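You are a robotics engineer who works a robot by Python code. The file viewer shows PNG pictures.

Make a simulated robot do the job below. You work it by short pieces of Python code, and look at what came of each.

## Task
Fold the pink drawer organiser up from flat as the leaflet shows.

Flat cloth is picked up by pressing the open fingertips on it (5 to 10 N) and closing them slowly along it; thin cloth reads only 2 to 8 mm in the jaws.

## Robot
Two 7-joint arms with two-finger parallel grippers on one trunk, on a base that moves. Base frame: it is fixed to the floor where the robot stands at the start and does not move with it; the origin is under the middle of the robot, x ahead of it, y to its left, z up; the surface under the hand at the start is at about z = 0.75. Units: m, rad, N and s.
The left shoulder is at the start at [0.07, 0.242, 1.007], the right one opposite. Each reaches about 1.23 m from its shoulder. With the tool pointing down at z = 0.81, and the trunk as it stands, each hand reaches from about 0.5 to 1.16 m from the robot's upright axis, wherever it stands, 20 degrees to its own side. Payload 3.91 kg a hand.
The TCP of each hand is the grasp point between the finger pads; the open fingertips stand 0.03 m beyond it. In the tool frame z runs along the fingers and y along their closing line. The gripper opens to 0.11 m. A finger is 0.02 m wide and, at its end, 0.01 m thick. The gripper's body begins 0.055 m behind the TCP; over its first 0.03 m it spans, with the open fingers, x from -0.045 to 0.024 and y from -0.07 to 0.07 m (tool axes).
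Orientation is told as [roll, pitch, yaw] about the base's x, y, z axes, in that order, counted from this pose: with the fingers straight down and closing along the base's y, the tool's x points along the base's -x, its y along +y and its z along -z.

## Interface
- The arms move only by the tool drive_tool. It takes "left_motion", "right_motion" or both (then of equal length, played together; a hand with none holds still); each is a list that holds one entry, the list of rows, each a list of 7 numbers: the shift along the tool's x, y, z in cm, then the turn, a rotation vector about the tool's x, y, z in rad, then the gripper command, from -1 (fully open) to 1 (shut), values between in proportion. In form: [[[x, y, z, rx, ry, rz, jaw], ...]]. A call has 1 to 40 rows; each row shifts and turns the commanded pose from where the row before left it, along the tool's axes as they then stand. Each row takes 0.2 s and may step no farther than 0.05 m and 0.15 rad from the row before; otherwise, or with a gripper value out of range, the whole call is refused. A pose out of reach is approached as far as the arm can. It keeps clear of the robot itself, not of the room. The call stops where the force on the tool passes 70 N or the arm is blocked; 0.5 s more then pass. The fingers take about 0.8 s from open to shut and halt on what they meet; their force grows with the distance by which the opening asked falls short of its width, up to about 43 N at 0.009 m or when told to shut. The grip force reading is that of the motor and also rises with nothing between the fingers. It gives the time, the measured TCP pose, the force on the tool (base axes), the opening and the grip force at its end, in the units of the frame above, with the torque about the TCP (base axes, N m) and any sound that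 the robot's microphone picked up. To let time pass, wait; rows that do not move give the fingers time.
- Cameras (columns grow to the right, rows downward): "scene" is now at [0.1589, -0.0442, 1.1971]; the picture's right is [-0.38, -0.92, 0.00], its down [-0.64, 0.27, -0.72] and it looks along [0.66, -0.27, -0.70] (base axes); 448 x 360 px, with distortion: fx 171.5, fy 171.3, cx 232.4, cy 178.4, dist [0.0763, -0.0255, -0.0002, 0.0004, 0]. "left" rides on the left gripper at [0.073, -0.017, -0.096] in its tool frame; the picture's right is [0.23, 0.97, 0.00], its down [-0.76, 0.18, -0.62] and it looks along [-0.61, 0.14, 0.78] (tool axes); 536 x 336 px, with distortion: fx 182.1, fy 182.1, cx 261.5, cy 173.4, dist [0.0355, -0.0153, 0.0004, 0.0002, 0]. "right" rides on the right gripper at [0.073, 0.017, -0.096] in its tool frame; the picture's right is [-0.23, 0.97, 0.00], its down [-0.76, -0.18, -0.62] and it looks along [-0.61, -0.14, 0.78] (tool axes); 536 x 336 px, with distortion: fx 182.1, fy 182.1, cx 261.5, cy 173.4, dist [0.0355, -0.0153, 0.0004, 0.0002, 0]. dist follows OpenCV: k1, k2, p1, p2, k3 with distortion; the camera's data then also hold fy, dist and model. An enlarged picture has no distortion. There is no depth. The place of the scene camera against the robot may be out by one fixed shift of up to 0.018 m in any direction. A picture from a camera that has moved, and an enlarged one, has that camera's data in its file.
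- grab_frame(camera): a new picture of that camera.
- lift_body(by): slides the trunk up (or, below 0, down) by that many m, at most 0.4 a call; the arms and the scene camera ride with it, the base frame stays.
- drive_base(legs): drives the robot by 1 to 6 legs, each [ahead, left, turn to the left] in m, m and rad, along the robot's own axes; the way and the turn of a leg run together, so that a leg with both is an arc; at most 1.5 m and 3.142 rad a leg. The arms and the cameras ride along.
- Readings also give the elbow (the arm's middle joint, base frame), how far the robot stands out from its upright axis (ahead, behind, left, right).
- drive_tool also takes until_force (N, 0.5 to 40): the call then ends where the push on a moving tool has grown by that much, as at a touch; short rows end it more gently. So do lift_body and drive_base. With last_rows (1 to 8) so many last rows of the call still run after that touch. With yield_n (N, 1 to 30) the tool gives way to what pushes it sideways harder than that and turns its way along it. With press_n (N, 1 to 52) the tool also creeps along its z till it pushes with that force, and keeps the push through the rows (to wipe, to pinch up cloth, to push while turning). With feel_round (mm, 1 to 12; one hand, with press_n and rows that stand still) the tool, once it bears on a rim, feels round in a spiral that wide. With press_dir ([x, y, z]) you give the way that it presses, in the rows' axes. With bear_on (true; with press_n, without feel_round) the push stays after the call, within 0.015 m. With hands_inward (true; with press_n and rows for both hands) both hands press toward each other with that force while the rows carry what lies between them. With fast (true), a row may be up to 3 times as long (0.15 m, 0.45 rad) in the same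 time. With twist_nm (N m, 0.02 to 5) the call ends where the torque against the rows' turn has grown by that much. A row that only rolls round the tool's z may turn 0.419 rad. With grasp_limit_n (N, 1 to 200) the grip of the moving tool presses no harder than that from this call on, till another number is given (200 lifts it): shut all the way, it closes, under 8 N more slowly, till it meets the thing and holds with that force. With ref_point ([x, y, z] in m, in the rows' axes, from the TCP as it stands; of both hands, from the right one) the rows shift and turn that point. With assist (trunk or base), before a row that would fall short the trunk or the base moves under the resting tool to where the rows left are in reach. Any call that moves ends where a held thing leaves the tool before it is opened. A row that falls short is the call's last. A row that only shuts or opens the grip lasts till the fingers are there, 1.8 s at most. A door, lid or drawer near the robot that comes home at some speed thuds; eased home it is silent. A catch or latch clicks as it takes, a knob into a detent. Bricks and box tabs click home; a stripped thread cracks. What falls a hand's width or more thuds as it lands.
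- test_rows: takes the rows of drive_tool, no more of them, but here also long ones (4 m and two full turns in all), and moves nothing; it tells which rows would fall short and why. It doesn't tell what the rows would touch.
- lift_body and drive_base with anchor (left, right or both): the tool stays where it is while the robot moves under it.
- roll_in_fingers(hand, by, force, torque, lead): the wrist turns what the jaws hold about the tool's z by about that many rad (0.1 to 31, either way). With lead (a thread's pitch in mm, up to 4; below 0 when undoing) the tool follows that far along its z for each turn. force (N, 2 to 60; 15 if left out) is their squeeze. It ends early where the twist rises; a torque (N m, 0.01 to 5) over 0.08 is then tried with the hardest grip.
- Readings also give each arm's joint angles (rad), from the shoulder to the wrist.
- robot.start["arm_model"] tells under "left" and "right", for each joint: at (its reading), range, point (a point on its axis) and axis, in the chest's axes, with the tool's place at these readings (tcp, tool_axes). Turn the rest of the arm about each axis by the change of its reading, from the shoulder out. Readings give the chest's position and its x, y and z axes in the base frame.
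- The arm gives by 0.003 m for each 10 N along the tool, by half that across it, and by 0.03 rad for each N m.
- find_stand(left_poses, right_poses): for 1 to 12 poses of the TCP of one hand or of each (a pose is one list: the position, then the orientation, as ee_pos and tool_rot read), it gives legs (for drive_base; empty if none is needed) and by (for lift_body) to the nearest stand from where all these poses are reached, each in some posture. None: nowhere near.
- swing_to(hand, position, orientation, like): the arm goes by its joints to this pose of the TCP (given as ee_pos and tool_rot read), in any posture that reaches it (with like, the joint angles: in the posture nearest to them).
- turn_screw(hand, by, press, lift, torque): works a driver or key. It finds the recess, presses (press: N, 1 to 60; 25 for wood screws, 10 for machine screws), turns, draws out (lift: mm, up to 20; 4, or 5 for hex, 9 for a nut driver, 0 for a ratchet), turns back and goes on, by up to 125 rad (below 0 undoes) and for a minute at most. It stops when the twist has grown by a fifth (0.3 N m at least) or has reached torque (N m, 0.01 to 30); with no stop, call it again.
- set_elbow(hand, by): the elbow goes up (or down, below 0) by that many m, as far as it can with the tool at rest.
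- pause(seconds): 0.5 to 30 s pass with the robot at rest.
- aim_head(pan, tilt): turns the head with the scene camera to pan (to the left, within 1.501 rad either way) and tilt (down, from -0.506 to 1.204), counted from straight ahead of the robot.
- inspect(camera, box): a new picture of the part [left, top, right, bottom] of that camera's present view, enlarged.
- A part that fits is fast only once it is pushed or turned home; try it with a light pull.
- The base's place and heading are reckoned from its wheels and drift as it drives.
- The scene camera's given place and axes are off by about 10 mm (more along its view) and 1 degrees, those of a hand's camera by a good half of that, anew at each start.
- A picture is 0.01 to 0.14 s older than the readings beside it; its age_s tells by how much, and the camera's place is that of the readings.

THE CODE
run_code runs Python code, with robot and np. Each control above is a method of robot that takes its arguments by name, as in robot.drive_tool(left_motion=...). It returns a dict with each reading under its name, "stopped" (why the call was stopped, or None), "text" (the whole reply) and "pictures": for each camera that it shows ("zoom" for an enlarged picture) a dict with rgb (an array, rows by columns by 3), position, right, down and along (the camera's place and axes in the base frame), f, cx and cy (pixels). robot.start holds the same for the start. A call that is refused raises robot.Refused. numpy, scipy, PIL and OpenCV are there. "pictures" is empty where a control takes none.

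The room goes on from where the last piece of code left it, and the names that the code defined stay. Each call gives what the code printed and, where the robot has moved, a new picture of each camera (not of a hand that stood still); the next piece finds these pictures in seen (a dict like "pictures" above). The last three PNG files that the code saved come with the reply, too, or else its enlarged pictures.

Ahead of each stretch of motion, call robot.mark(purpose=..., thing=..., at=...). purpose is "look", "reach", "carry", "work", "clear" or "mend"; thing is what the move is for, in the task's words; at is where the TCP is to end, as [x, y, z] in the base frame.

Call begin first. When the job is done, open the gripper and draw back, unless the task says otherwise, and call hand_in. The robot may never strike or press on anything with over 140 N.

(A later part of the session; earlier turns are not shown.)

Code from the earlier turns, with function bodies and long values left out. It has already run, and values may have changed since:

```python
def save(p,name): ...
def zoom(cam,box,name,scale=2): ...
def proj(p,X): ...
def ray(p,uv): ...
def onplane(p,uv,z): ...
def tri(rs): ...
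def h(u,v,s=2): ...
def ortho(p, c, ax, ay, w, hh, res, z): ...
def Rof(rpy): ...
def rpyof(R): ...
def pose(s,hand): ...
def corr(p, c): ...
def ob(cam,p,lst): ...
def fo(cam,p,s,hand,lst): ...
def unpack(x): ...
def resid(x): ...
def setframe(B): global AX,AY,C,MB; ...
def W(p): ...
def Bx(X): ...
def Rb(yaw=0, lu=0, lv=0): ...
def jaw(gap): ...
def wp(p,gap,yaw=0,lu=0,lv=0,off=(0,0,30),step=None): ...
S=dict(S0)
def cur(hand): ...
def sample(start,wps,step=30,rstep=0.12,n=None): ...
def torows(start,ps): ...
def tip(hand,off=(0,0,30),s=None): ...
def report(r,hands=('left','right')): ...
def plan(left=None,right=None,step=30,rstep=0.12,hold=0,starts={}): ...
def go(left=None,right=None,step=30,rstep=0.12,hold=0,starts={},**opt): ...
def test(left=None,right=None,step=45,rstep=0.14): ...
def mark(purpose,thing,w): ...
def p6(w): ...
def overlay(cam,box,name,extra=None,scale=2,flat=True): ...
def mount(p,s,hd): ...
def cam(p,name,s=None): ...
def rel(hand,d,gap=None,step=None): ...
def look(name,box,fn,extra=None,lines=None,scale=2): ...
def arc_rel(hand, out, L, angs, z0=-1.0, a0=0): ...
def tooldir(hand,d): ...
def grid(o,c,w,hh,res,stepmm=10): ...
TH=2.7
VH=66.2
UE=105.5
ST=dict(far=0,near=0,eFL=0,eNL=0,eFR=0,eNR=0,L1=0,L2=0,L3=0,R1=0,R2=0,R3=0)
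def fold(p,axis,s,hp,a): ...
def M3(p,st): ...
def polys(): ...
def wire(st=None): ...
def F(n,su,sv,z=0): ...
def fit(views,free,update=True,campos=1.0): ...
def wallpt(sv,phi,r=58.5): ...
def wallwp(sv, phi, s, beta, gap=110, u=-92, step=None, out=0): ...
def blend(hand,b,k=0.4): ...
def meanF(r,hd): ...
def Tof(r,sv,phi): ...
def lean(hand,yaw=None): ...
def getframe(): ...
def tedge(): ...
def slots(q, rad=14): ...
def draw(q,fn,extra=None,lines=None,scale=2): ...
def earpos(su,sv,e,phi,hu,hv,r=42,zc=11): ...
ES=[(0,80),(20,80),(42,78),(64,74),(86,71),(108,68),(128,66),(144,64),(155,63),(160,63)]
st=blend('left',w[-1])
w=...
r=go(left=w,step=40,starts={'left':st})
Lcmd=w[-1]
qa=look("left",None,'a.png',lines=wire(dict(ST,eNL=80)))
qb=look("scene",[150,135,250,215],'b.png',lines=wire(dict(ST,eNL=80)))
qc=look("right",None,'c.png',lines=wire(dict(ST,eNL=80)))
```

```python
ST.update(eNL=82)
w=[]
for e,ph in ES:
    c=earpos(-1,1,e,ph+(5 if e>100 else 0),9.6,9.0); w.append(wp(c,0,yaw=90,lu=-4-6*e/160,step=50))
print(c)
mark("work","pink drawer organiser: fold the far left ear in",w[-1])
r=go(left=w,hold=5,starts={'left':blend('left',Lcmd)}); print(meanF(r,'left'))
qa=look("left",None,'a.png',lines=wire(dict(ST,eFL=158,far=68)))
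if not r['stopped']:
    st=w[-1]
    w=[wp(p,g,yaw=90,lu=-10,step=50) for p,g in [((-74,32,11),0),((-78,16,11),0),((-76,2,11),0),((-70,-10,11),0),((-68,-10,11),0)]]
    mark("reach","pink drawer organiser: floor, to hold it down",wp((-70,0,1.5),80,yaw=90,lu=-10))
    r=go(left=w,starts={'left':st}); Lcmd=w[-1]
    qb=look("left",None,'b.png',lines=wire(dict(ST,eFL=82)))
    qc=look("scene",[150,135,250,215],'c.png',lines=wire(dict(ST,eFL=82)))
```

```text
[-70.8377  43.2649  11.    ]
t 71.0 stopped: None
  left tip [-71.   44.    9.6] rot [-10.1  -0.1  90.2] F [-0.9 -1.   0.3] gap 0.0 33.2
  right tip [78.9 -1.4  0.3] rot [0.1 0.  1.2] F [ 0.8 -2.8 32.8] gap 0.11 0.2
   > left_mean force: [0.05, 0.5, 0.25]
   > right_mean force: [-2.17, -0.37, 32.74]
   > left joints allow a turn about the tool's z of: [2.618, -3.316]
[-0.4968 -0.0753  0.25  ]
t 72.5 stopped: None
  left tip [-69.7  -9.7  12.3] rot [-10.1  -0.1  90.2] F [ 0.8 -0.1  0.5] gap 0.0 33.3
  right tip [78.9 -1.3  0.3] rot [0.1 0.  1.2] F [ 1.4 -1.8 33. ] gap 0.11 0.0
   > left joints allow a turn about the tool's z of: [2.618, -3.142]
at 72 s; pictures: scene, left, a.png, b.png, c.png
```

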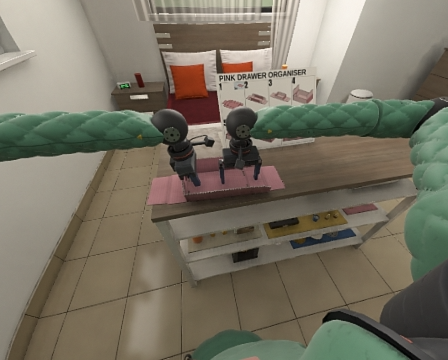

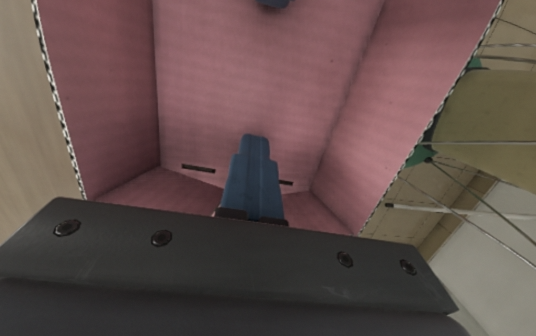

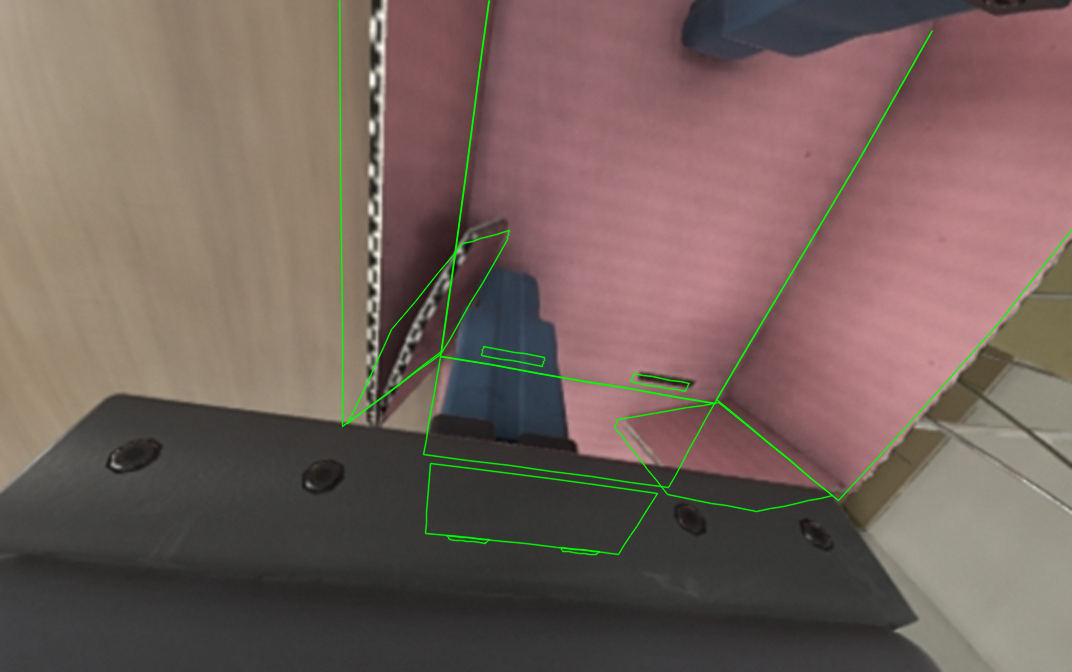

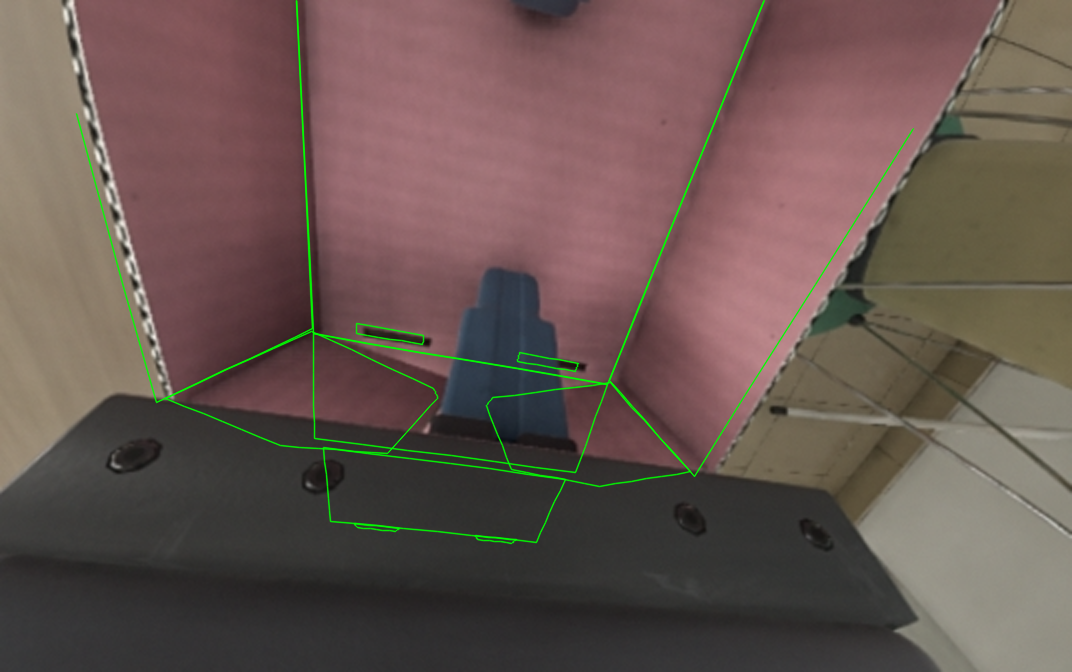

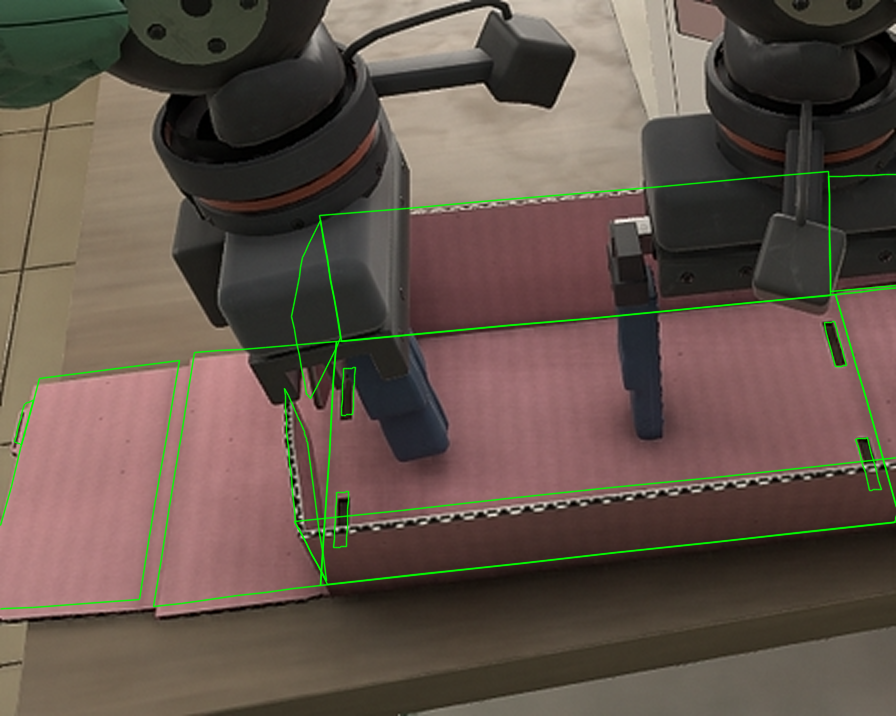

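```python
ST.update(eFL=86)
w=[wp((-68,-4,8),50,yaw=90,lu=-10),wp((-68,-2,5),80,yaw=90,lu=-10)]
r=go(left=w,hold=1,starts={'left':blend('left',Lcmd)})
mark("work","pink drawer organiser: hold the floor down",wp((-68,-2,3),80,yaw=90,lu=-10))
r=go(left=[rel('left',(0,0,-3))],hold=2,press_n=22,bear_on=True,press_dir=tooldir('left',(0,0,-1)))
print([l for l in r['text'].split('\n') if 'pressing' in l])
qc=look("scene",[165,140,290,215],'c.png'); qd=look("right",None,'b.png')
o1,o2=slots(qc),slots(qd); print(len(o1),len(o2))
s=fit([(qc,o1),(qd,o2)],[])
print(Bx([0.7291,-0.2523,0.7548]),Bx([0.6564,-0.665,0.7566]))
w=[wp((80,0,9),110,step=12),wp((92,2,14),85,lu=1),wp((125,10,14),35,lu=2),wp((160,30,14),0,lu=3),wp((188,58,14),0,lu=4),wp((191,86,13),0,lu=4),wp((176,102,12),0,lu=4),wp((154,102,11),0,lu=4)]
wF=[wp(earpos(1,1,e,ph+(5 if e>100 else 0),9.0,9.6),0,lu=4+8*e/160,step=50) for e,ph in ES]
wN=[wp(earpos(1,-1,e,ph+(5 if e>100 else 0),9.0,9.6),0,lu=4+8*e/160,step=50) for e,ph in ES]
test(right=w+wF+[wp((190,-90,13),0,lu=4),wp((154,-104,11),0,lu=4)]+wN)
```

```text
t 73.5 stopped: None
  left tip [-67.5  -0.6   5.3] rot [-9.9  0.3 89.8] F [ 0.3 -0.4  0.5] gap 0.0794 0.1
  right tip [78.9 -1.3  0.3] rot [0.1 0.  1.2] F [ 1.1 -2.  33.3] gap 0.11 0.0
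   > left joints allow a turn about the tool's z of: [2.618, -3.142]
t 74.3 stopped: None
  left tip [-66.8  -0.4   3.2] rot [-9.9  0.  89.7] F [-0.6 -1.9 24.7] gap 0.0793 0.0
  right tip [78.8 -1.3  0.3] rot [ 0.1 -0.1  1.2] F [ 1.3 -0.3 33.3] gap 0.11 0.1
   > left_mean force: [0.18, 0.71, 22.9]
   > right_mean force: [0.52, -1.0, 31.77]
   > left joints allow a turn about the tool's z of: [2.618, -3.316]
['left_still pressing with: 22', 'right_still pressing with: 32']
2 2
shift [-3.43 -0.61 -1.67] {} cam [-2.8 -0.4  2.8  2.8  0.4  1.1] rms 2.58 6.0
[ 43.4072 167.0021   3.4522] [460.1579 210.8819   5.2522]
35 right hand would fall short: row 24, 25 (row 24: joint 4 at its end (1 is at the shoulder); short by 0.016 m and 0.017 rad; another posture of the arm reaches the last pose; with assist the robot looks for a place from which the rows are in reach)
at 74 s; pictures: scene, left, c.png, b.png
```

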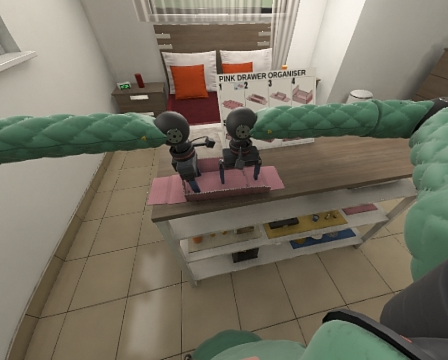

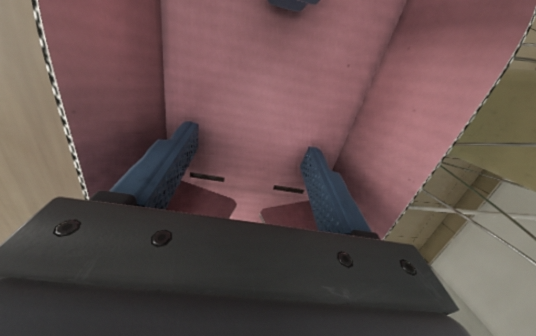

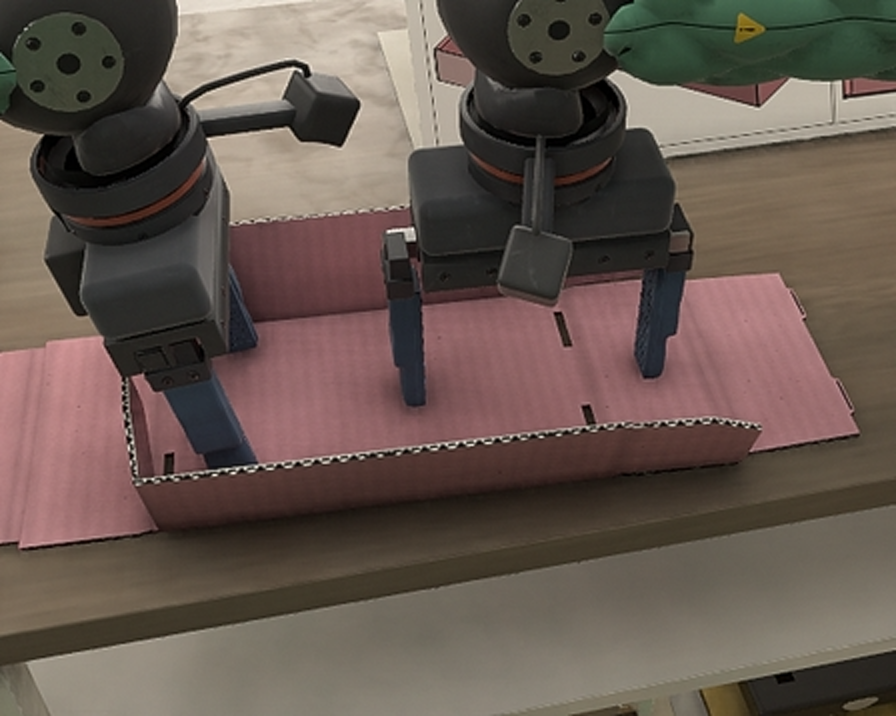

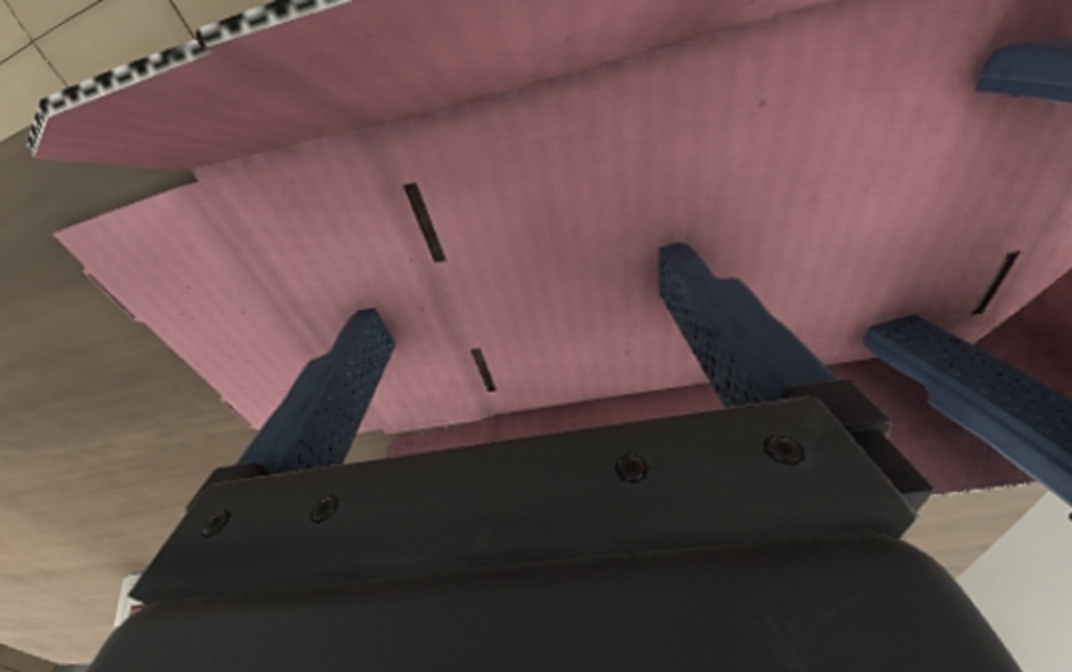

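```python
s=fit([(qc,[(F('so',1,1),(558,312)),(F('si',1,1),(568,346)),(F('si',1,-1),(586,405)),(F('si',-1,-1),(170,453)),(F('I',1,1),(778,274)),(F('I',1,-1),(859,433)),(F('E',-1,-1),(19,547)),(F('E',-1,1),(47,341))]),
(qd,[(F('so',1,-1),(409,184)),(F('si',1,-1),(440,261)),(F('si',1,1),(476,349)),(F('so',1,1),(492,391)),(F('si',-1,1),(1015,252)),(F('so',-1,1),(976,313)),(F('I',1,-1),(54,234)),(F('A',1,-1),(33,157)),(F('B',1,-1),(51,115))])],['near','eNR'])
w=[wp((80,0,9),110,step=12),wp((92,2,14),85,lu=1),wp((125,10,14),35,lu=2),wp((160,30,14),0,lu=3),wp((188,58,14),0,lu=4),wp((191,86,13),0,lu=4),wp((176,102,12),0,lu=4),wp((154,102,11),0,lu=4)]
wF=[wp(earpos(1,1,e,ph+(5 if e>100 else 0),9.0,9.6),0,lu=4+8*e/160,step=50) for e,ph in ES]
wN=[wp(earpos(1,-1,e,ph+(5 if e>100 else 0),9.0,9.6),0,lu=8+4*e/160,lv=max(0,3-e/10),step=50) for e,ph in ES]
wB=[wp((76,30,12),0,lu=11),wp((98,20,13),0,lu=10),wp((130,5,14),0,lu=9),wp((162,-26,14),0,lu=8),wp((186,-58,14),0,lu=8,lv=2),wp((190,-90,13),0,lu=8,lv=6),wp((176,-109,12),0,lu=8,lv=8),wp((155,-109,11),0,lu=8,lv=8),wp((148,-94,11),0,lu=8,lv=5)]
test(right=w+wF+wB+wN)
```

```text
shift [ 3.4  -1.6   2.43] {'near': (np.float64(71.4), np.float64(0.6)), 'eNR': (np.float64(-1.8), np.float64(0.6))} cam [ 0.3  0.8 -0.  -0.3 -0.8 -1.1] rms 0.58 1.6
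39 every row is in reach
at 74 s; pictures: scene
```

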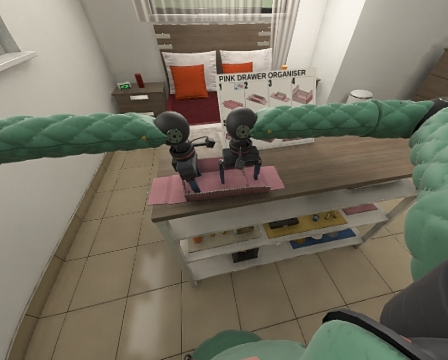

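```python
st=cur('right'); st['t']=st['t']+np.array([0,0,-0.0095])
mark("reach","pink drawer organiser: far right ear",w[-1])
r=go(right=w,step=40,starts={'right':st})
err=np.linalg.norm(cur('right')['t']-w[-1]['t']); print('err',err)
if not r['stopped'] and np.linalg.norm(S['right_contact_force'])<3:
    mark("work","pink drawer organiser: fold the far right ear in",wF[-1])
    r=go(right=wF,hold=5,starts={'right':blend('right',w[-1],0.9 if err>0.003 else 0.6)}); print(meanF(r,'right'))
qa=look("right",None,'a.png',lines=wire(dict(ST,eFR=158)))
qc=look("scene",[165,130,290,215],'c.png',lines=wire(dict(ST,eFR=158)))
```

```text
t 76.9 stopped: None
  left tip [-66.6   2.9   3.2] rot [-9.9  0.2 89. ] F [-2.9 -2.2 22.4] gap 0.0793 0.0
  right tip [156.8 104.1   8.7] rot [ 3.7  0.4 -0.5] F [0.2 0.3 0.2] gap 0.0 33.2
   > right joints allow a turn about the tool's z of: [4.887, -0.873]
err 0.004220309274236419
t 80.0 stopped: None
  left tip [-66.6   2.9   3.2] rot [-9.9  0.2 89. ] F [-1.5 -2.6 23. ] gap 0.0794 0.1
  right tip [73.1 39.8 11.3] rot [12.  -0.2 -0.2] F [ 0.5 -0.6  0.8] gap 0.0 33.2
   > left_mean force: [-1.97, 1.89, 22.99]
   > right_mean force: [-0.44, 0.22, 0.41]
   > right joints allow a turn about the tool's z of: [4.712, -1.047]
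[-0.1106 -0.4793  0.41  ]
at 80 s; pictures: scene, right, a.png, c.png
```

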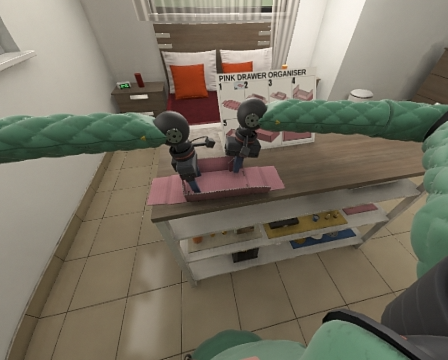

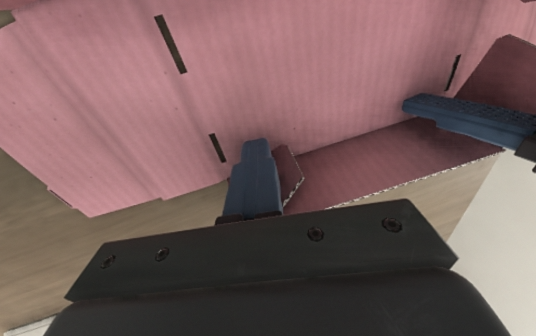

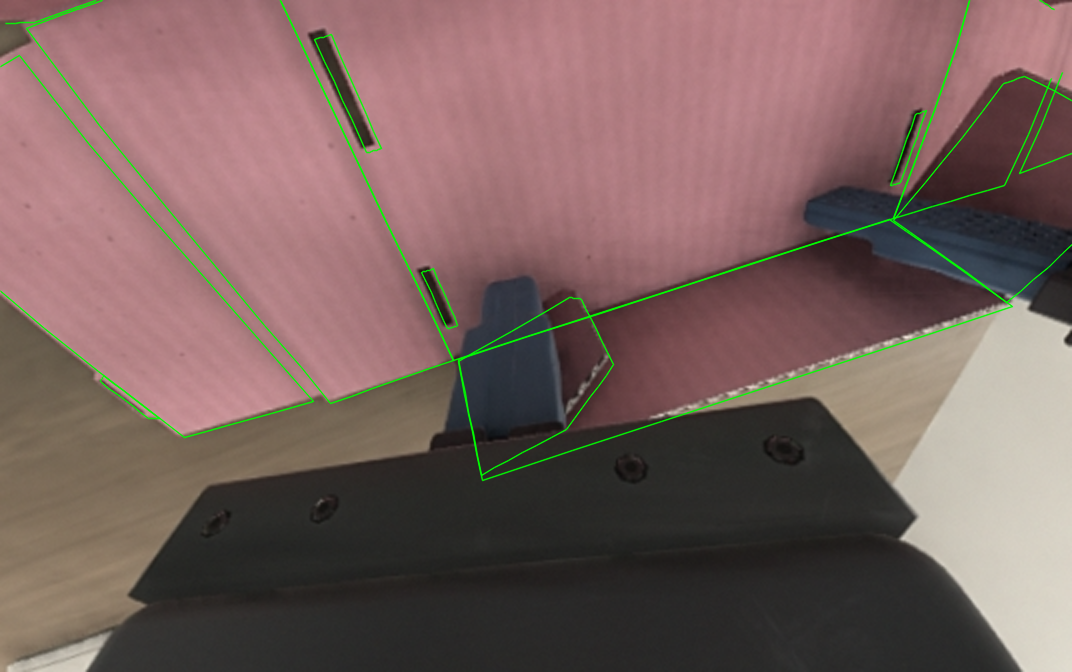

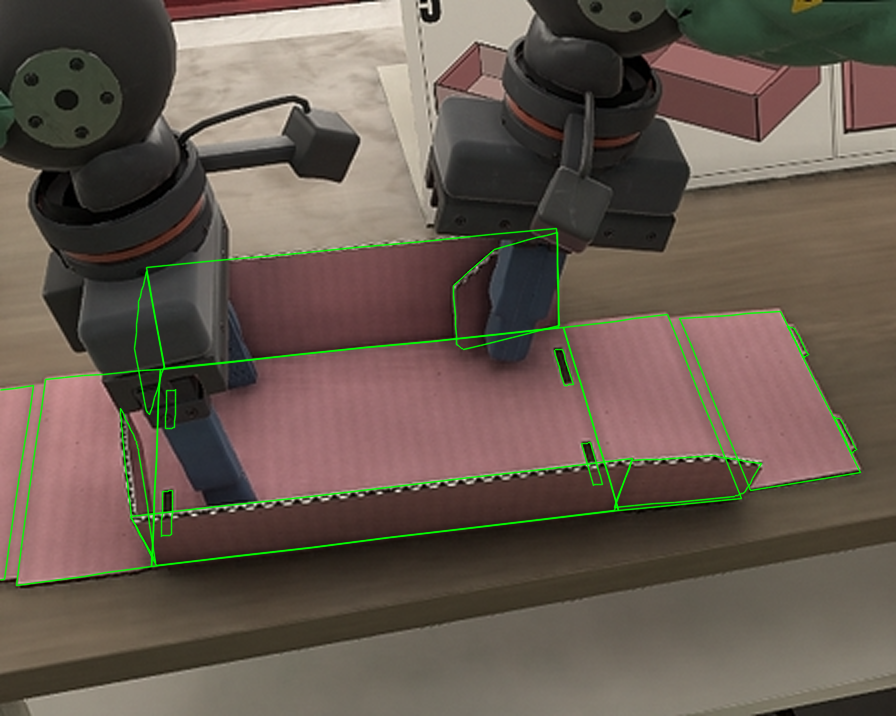

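```python
mark("reach","pink drawer organiser: near right ear",wB[-2])
r=go(right=wB[:-1],step=46,starts={'right':blend('right',wF[-1])})
if not r['stopped'] and np.linalg.norm(S['right_contact_force'])<3:
    mark("work","pink drawer organiser: fold the near right ear in",wN[-1])
    r=go(right=wB[-1:]+wN,hold=5,starts={'right':blend('right',wB[-2])}); print(meanF(r,'right'))
ST.update(eFR=82)
qa=look("right",None,'a.png',lines=wire(dict(ST,eNR=158)))
qc=look("scene",[165,130,290,215],'c.png',lines=wire(dict(ST,eNR=158)))
```

```text
t 82.1 stopped: None
  left tip [-66.6   2.9   3.2] rot [-9.9  0.2 89. ] F [-3.  -2.  22.2] gap 0.0794 0.0
  right tip [ 154.1 -111.    11.9] rot [8.3 7.6 1. ] F [-0.5  0.2  0.2] gap 0.0 33.4
   > right joints allow a turn about the tool's z of: [4.712, -1.222]
t 85.3 stopped: None
  left tip [-66.6   3.    3.2] rot [-9.9  0.2 89. ] F [ 0.5 -2.9 19.7] gap 0.0794 0.1
  right tip [ 70.6 -41.8  10.3] rot [12.   0.1 -0.2] F [-1.1  1.1  0.2] gap 0.0 33.1
   > left_mean force: [-2.17, 0.82, 20.53]
   > right_mean force: [0.57, -0.35, 0.58]
   > right joints allow a turn about the tool's z of: [4.538, -1.222]
[0.2064 0.6362 0.58  ]
at 85 s; pictures: scene, right, a.png, c.png
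```

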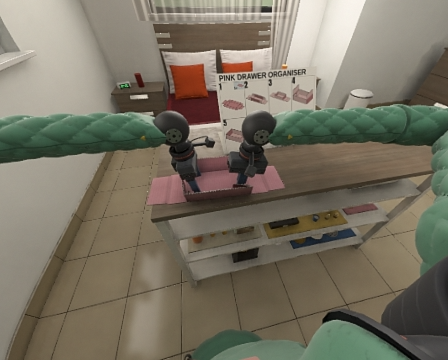

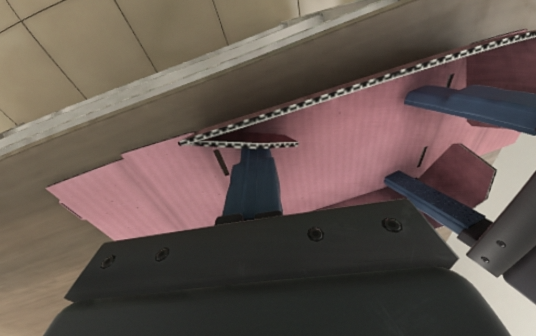

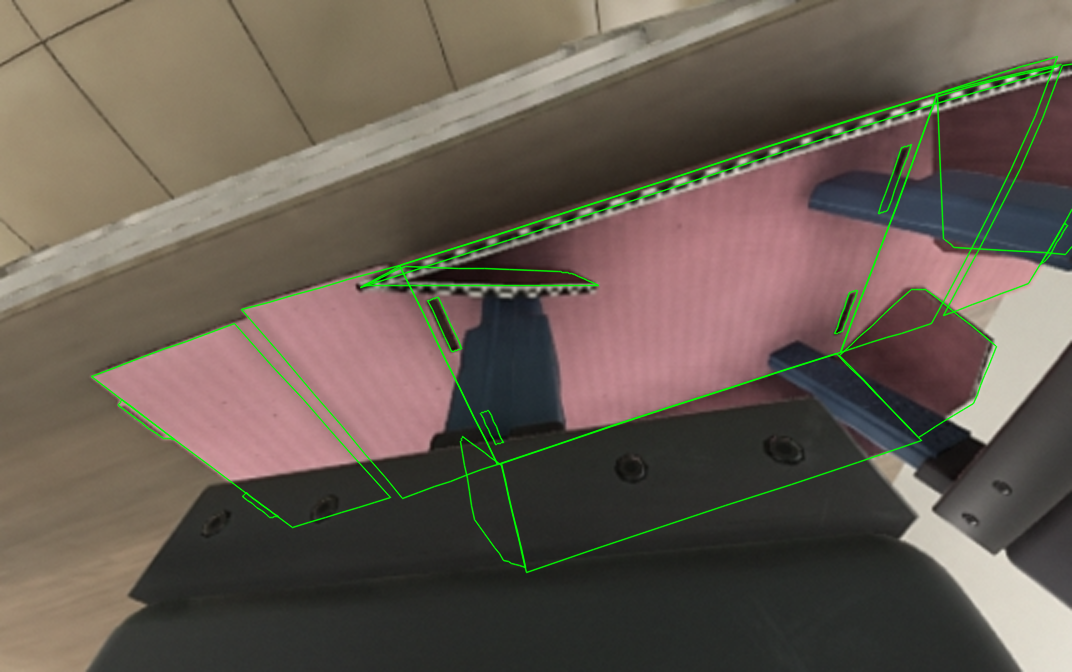

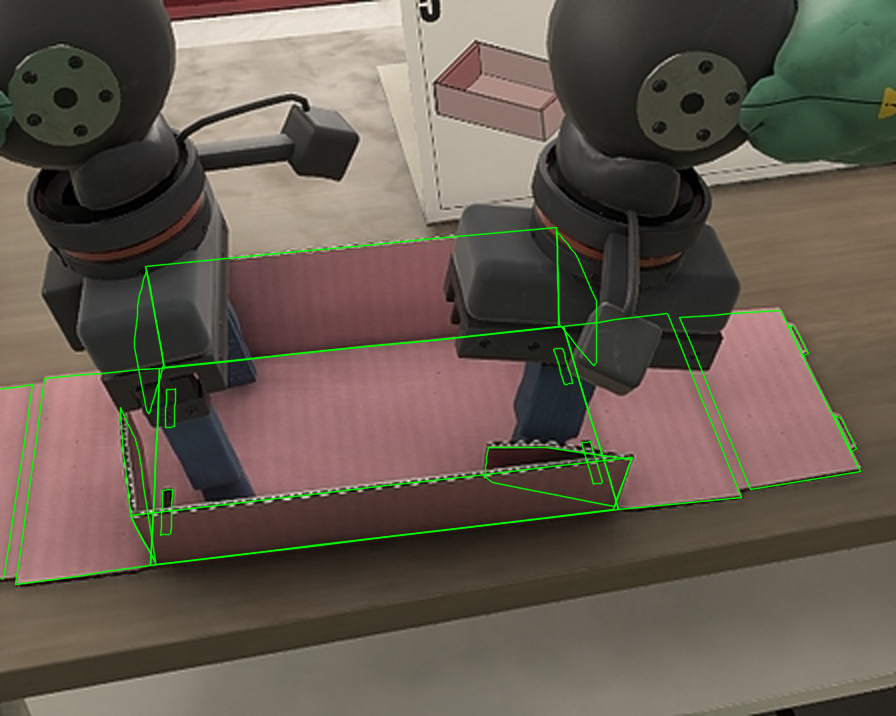

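```python
ST.update(eNR=82)
OFo=(0,-40,30)
w=[wp((75,-30,12),0,lu=12),wp((78,-14,14),0,lu=11),wp((74,2,24),0,lu=10),wp((72,8,48),0,lu=9),wp((84,5,74),0,lu=8),wp((118,1,80),25,lu=7),wp((160,0,72),55,lu=5),
   wp((232,0,40),80,lu=3.4,off=OFo),wp((234,0,12),80,lu=3.4,off=OFo,step=28),wp((234,0,2.5),80,lu=3.4,off=OFo,step=10)]
mark("reach","pink drawer organiser: edge of the right end flap",w[-1])
r=go(right=w,step=46,starts={'right':blend('right',wN[-1])})
print(tip('right',OFo))
if tip('right',OFo)[0]>231.5 and np.linalg.norm(S['right_contact_force'])<2.5:
    r=go(right=[rel('right',(0,0,-8),step=1)],until_force=3)
print(tip('right',OFo),tip('right',(0,40,30)),r['right_torque'])
qa=look("right",[130,90,290,190],'a.png',lines=wire(),extra=[tip('right',(9.6,-40,30))])
qb=look("right",None,'b.png',lines=wire())
qc=look("scene",[200,135,310,215],'c.png',lines=wire())
```

```text
t 87.8 stopped: None
  left tip [-66.6   3.    3.2] rot [-9.9  0.2 89. ] F [-0.3 -3.7 23. ] gap 0.0794 0.2
  right tip [192.6  -0.3   3.9] rot [3.4 0.1 0.2] F [-1. -0. -1.] gap 0.0796 0.0
   > right joints allow a turn about the tool's z of: [4.887, -1.047]
[232.487   -0.2147   1.5458]
t 89.0 stopped: stopped in row 4 (right hand): the force on the tool changed by as much as was asked; the commanded pose now lies on the row's line, as far along as the tool got
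  left tip [-66.6   3.    3.2] rot [-9.9  0.2 89. ] F [-0.6 -2.7 22.8] gap 0.0794 0.2
  right tip [193.6   1.4   2.1] rot [3.4 0.1 0.1] F [-0.7 -0.2  1.5] gap 0.0798 0.1
   > right joints allow a turn about the tool's z of: [4.887, -1.047]
   > stopped in row 4 (right hand): the force on the tool changed by as much as was asked; the commanded pose now lies on the row's line, as far along as the tool got
[233.5193   1.3984  -0.2542] [153.6585   1.3346   4.463 ] [-0.03, 0.03, 0.0]
at 89 s; pictures: scene, right, a.png, b.png, c.png
```

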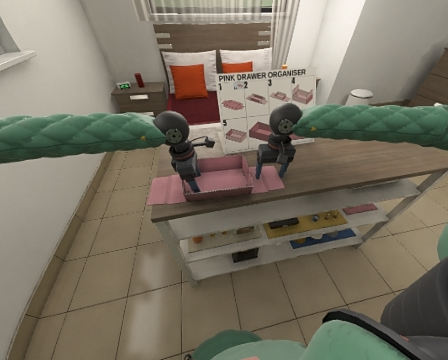

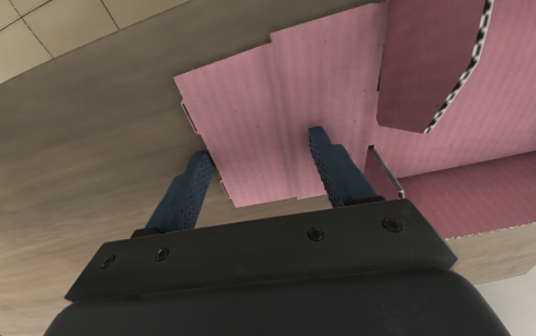

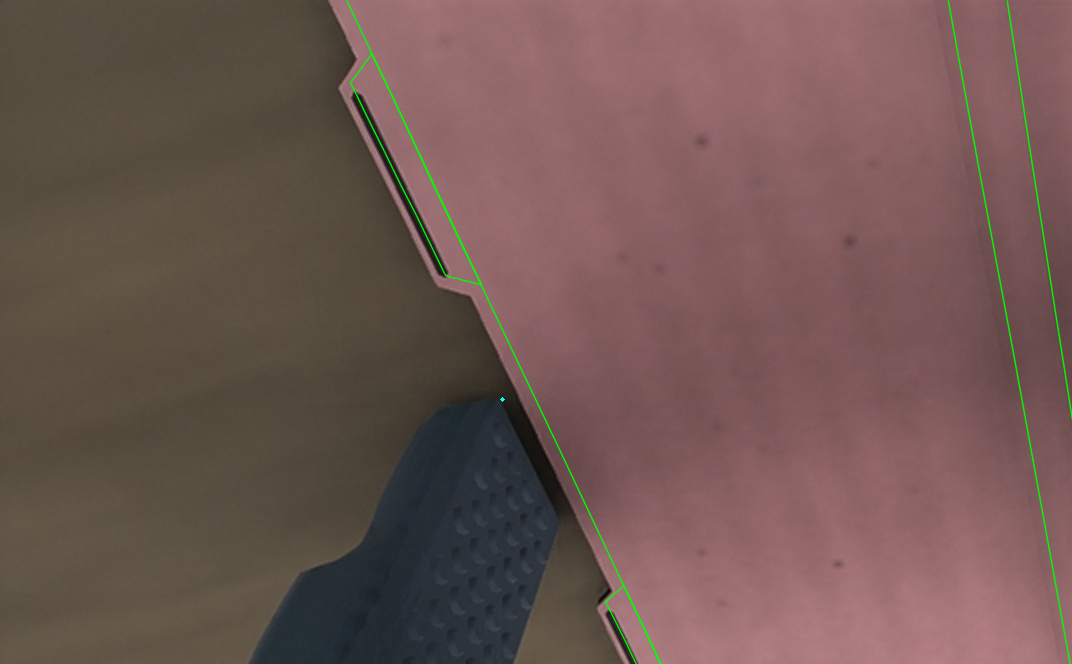

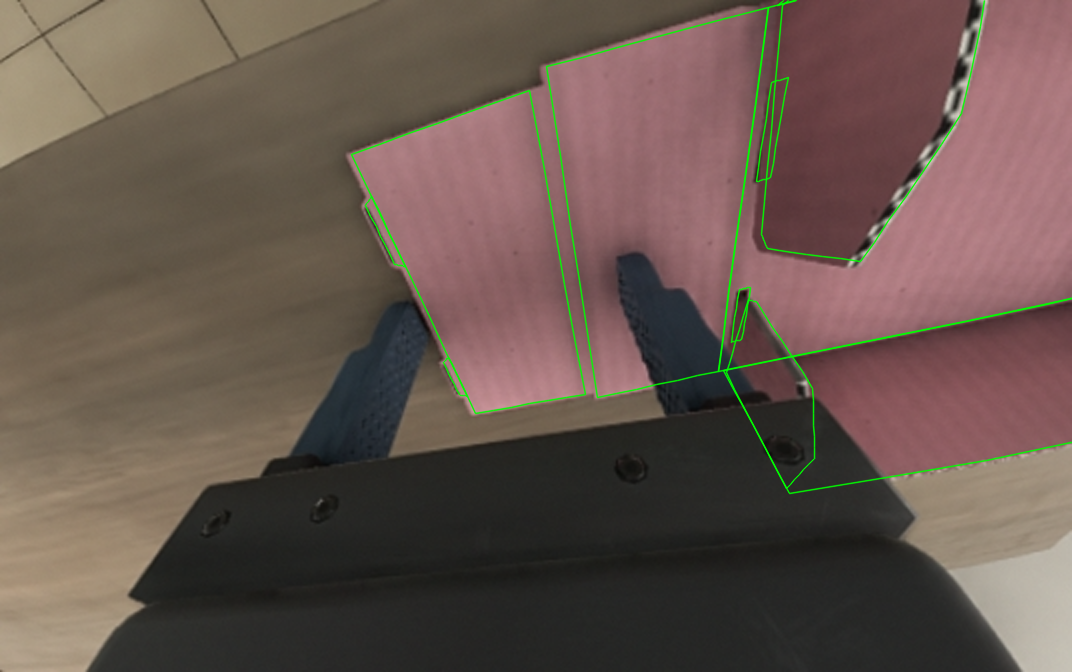

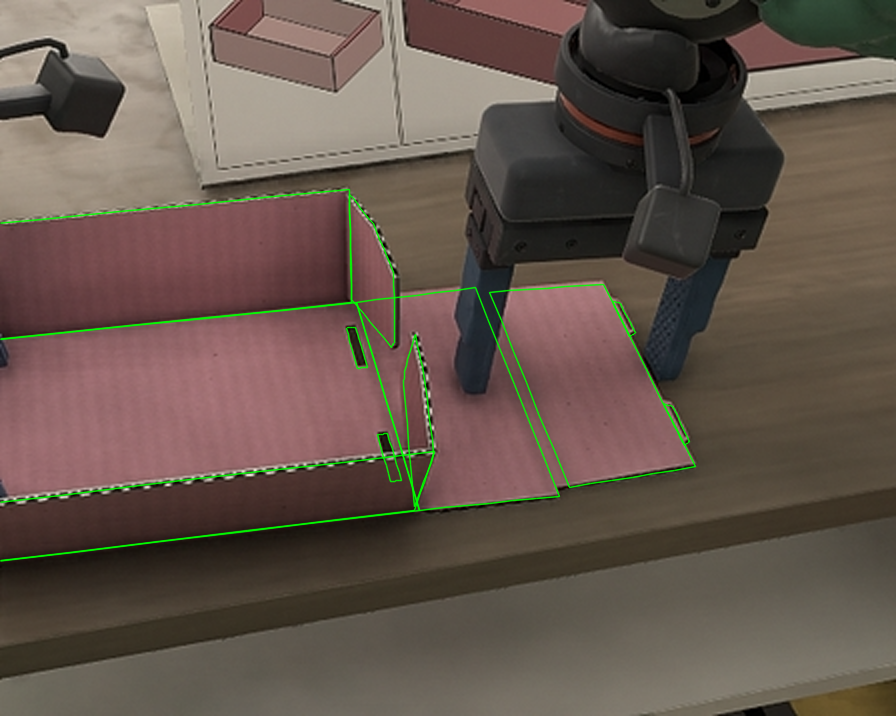

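```python
mark("work","pink drawer organiser: fold the right end wall up",wp((200,0,76),80,lu=3.4,off=OFo))
r=go(right=[rel('right',(-1.5,0,0.1),step=50),rel('right',(-3.0,0,0.1),step=50)],hold=4,press_n=5.5,press_dir=tooldir('right',(-1,0,0)))
Fm=meanF(r,'right'); print(Fm,tip('right',OFo))
def flap(a,sh): a=np.radians(a); R=121.4-sh; return np.array([R*np.cos(a)+0.7*np.sin(a)-121.4,0,R*np.sin(a)+0.7*(1-np.cos(a))])
if Fm[0]>3.5:
    seq=[(0.6,0.1),(1.8,0.3),(3.5,0.6),(6,0.9),(9,1.2),(12,1.4)]
    r=go(right=[rel('right',flap(a,s_),step=50) for a,s_ in seq],hold=2)
    Fm=meanF(r,'right'); print(Fm,tip('right',OFo))
qa=look("right",[130,90,290,190],'a.png')
qc=look("scene",[200,135,310,215],'c.png')
```

```text
t 90.4 stopped: None
  left tip [-66.7   3.1   3.2] rot [-9.8  0.2 89. ] F [-1.3 -2.7 22.2] gap 0.0794 0.1
  right tip [190.6   2.7   1.6] rot [3.  0.2 0.1] F [ 5.9 -0.6 -0.6] gap 0.0805 2.8
   > left_mean force: [-2.3, 2.74, 23.03]
   > right_mean force: [-1.61, -4.53, -0.48]
   > right joints allow a turn about the tool's z of: [4.887, -1.047]
[ 4.7813 -0.5018 -0.48  ] [230.5298   2.7513  -0.4862]
t 92.1 stopped: None
  left tip [-66.7   3.1   3.2] rot [-9.9  0.2 89. ] F [-0.7 -2.2 24. ] gap 0.0794 0.0
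  right tip [186.8   0.8  26.8] rot [3.1 0.1 0.2] F [3.5 0.1 0.3] gap 0.0801 1.2
   > left_mean force: [-2.17, 1.51, 22.96]
   > right_mean force: [-1.88, -3.24, 0.5]
   > right joints allow a turn about the tool's z of: [4.887, -1.047]
[ 3.5907 -1.067   0.5   ] [226.7148   0.9575  24.637 ]
at 92 s; pictures: scene, right, a.png, c.png
```

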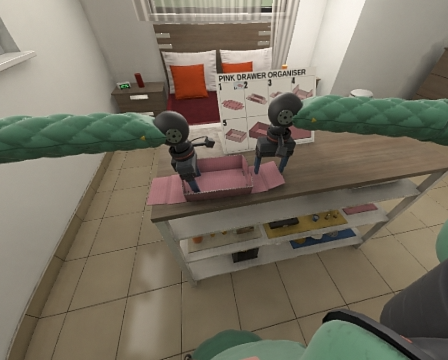

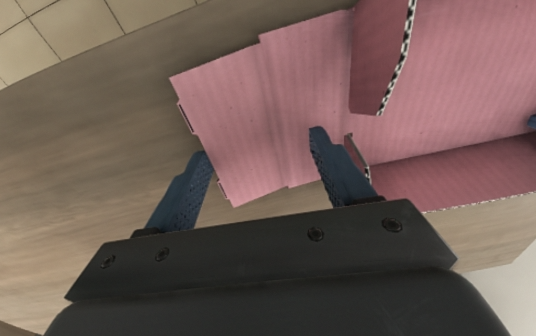

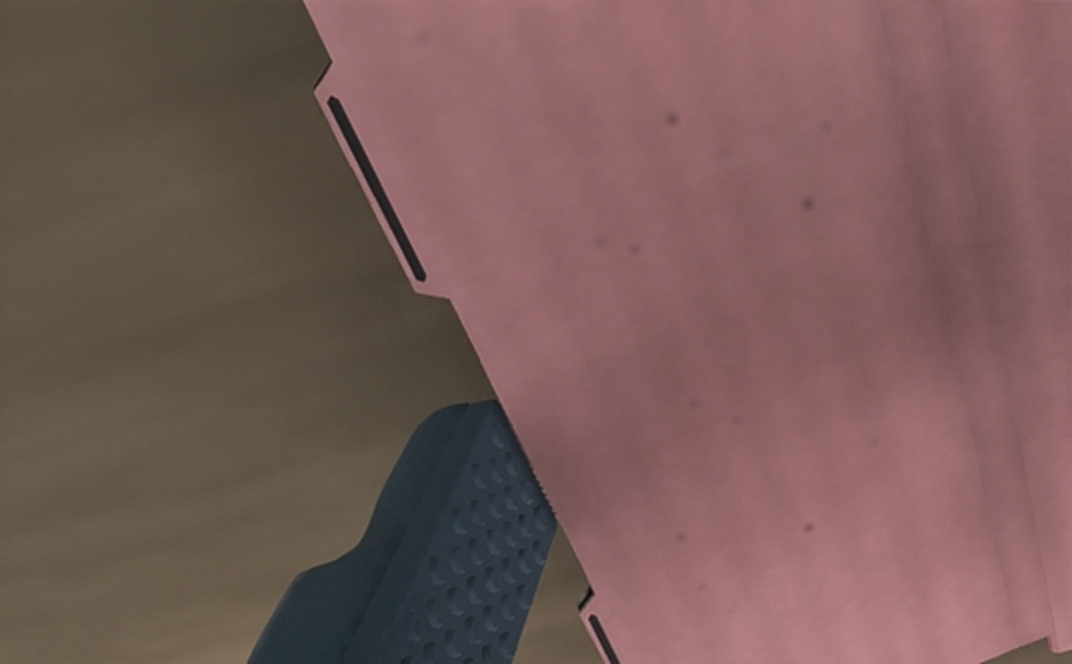

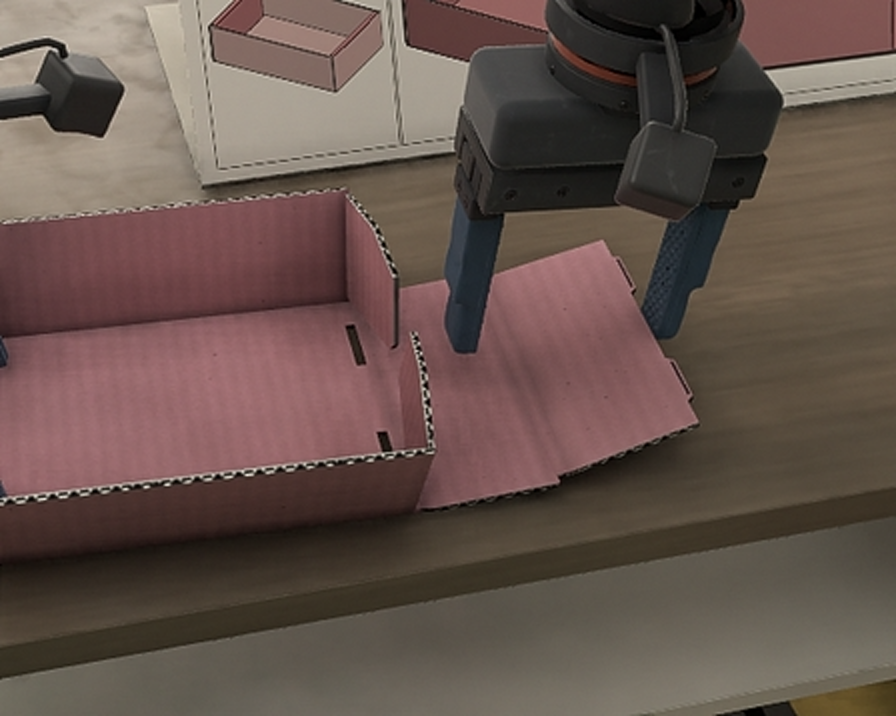

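```python
seq=[(14,1.45),(18,1.5),(23,1.5),(29,1.55),(35,1.6),(41,1.6),(46,1.6),(50,1.6)]
r=go(right=[rel('right',flap(a,s_)-flap(12,1.4),step=50) for a,s_ in seq],hold=3)
Fm=meanF(r,'right'); print(Fm,tip('right',OFo))
qa=look("right",None,'a.png')
qc=look("scene",[200,135,310,215],'c.png')
```

```text
t 94.4 stopped: None
  left tip [-66.7   3.2   3.2] rot [-9.9  0.2 89. ] F [-0.4 -2.3 23.5] gap 0.0794 0.0
  right tip [144.7   1.1  94.4] rot [3.3 0.  0.2] F [0.6 0.1 0. ] gap 0.0799 0.1
   > left_mean force: [-2.39, 2.11, 22.71]
   > right_mean force: [-0.14, 0.26, 0.01]
   > right joints allow a turn about the tool's z of: [4.712, -1.047]
[-0.2199 -0.1971  0.01  ] [184.6845   1.2546  92.1221]
at 94 s; pictures: scene, right, a.png, c.png
```

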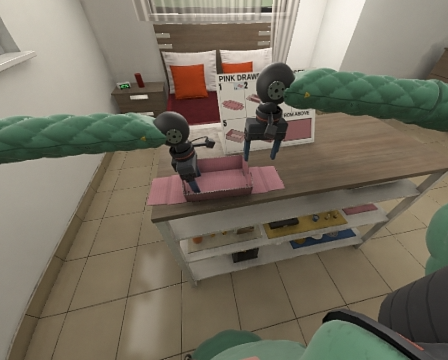

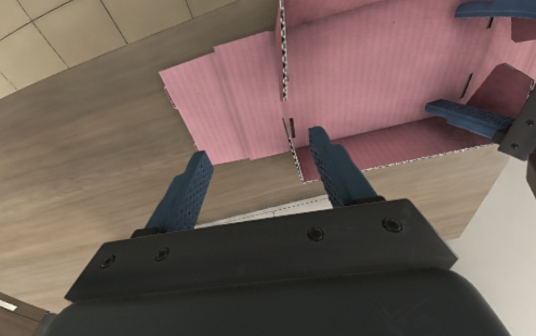

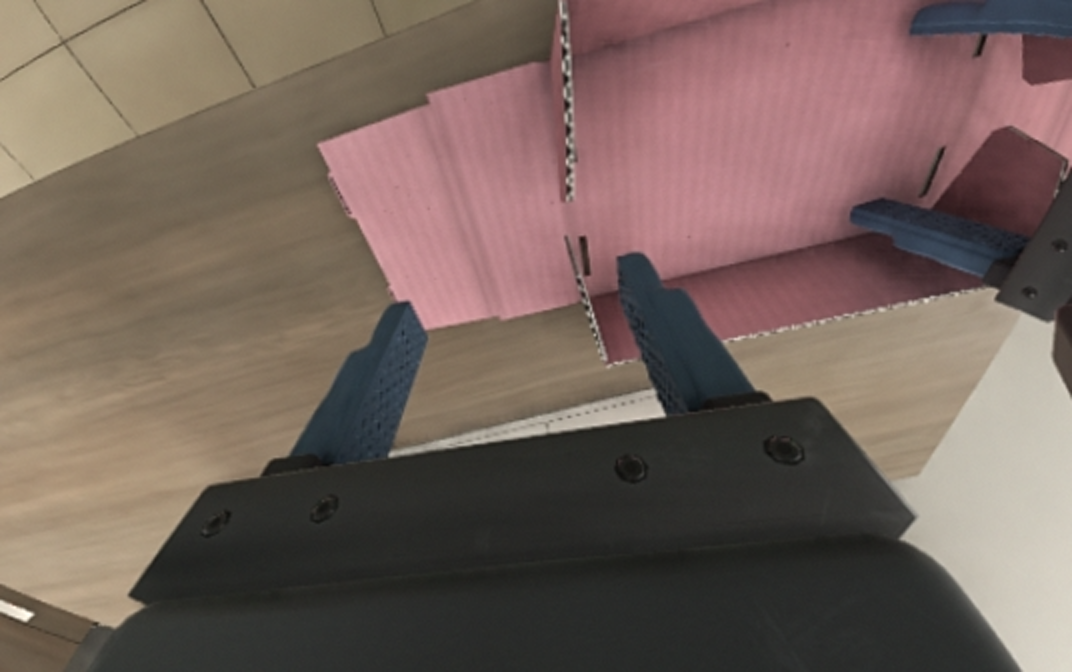

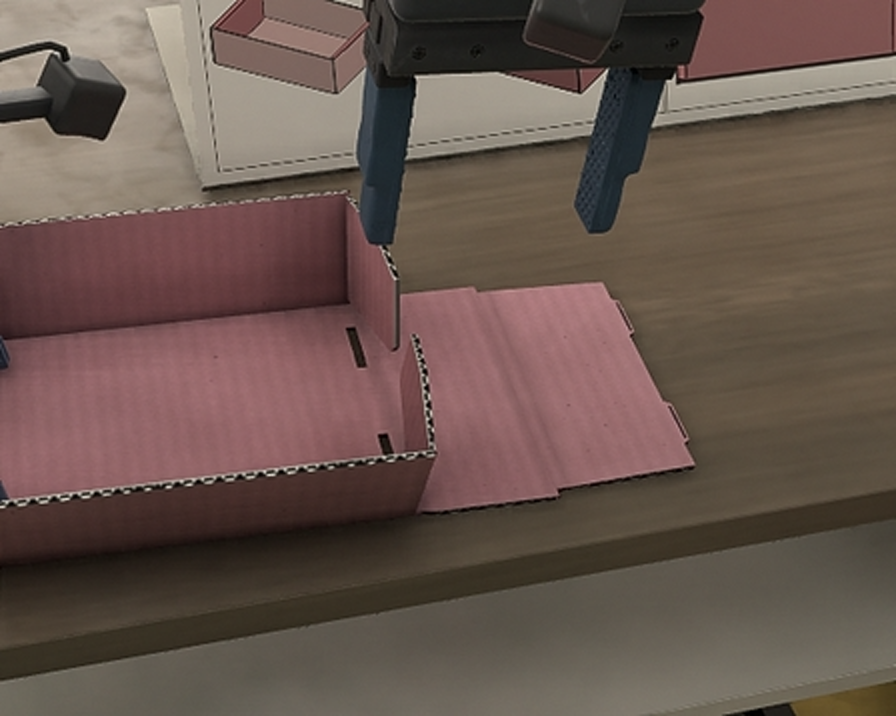

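```python
w=[wp((212,0,78),80,lu=3.0,off=OFo),wp((231,0,44),80,lu=3.0,off=OFo),wp((234,0,12),80,lu=3.0,off=OFo,step=32),wp((234,0,2.5),80,lu=3.0,off=OFo,step=10)]
mark("mend","pink drawer organiser: edge of the right end flap",w[-1])
r=go(right=w,step=42)
print(tip('right',OFo))
if np.linalg.norm(S['right_contact_force'])<2.5:
    r=go(right=[rel('right',(0,0,-8),step=1)],until_force=3.5)
print(tip('right',OFo),tip('right',(0,40,30)),r['right_torque'])
qa=look("right",[165,125,255,181],'a.png',extra=[tip('right',(9.6,-40,30))])
qc=look("scene",[245,155,300,200],'c.png')
```

```text
t 95.6 stopped: None
  left tip [-66.7   3.2   3.2] rot [-10.1   0.1  89. ] F [ 2.   0.9 22.4] gap 0.0794 0.0
  right tip [195.7   0.9   4.5] rot [3.3 0.  0.2] F [-0.2  0.3  0.1] gap 0.0799 0.1
   > right joints allow a turn about the tool's z of: [4.887, -1.047]
[235.6652   1.0134   2.2221]
t 97.0 stopped: stopped in row 5 (right hand): the force on the tool changed by as much as was asked; the commanded pose now lies on the row's line, as far along as the tool got
  left tip [-66.7   3.1   3.2] rot [-10.    0.1  89. ] F [ 0.4  1.6 22.2] gap 0.0794 0.1
  right tip [194.9   2.4  -0.1] rot [ 3.2 -0.   0.2] F [ 1.7 -0.1  2.8] gap 0.08 1.0
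   > right joints allow a turn about the tool's z of: [4.887, -1.047]
   > stopped in row 5 (right hand): the force on the tool changed by as much as was asked; the commanded pose now lies on the row's line, as far along as the tool got
[234.8358   2.4837  -2.3396] [154.9616   2.2462   2.138 ] [-0.13, 0.01, -0.01]
at 97 s; pictures: scene, right, a.png, c.png
```

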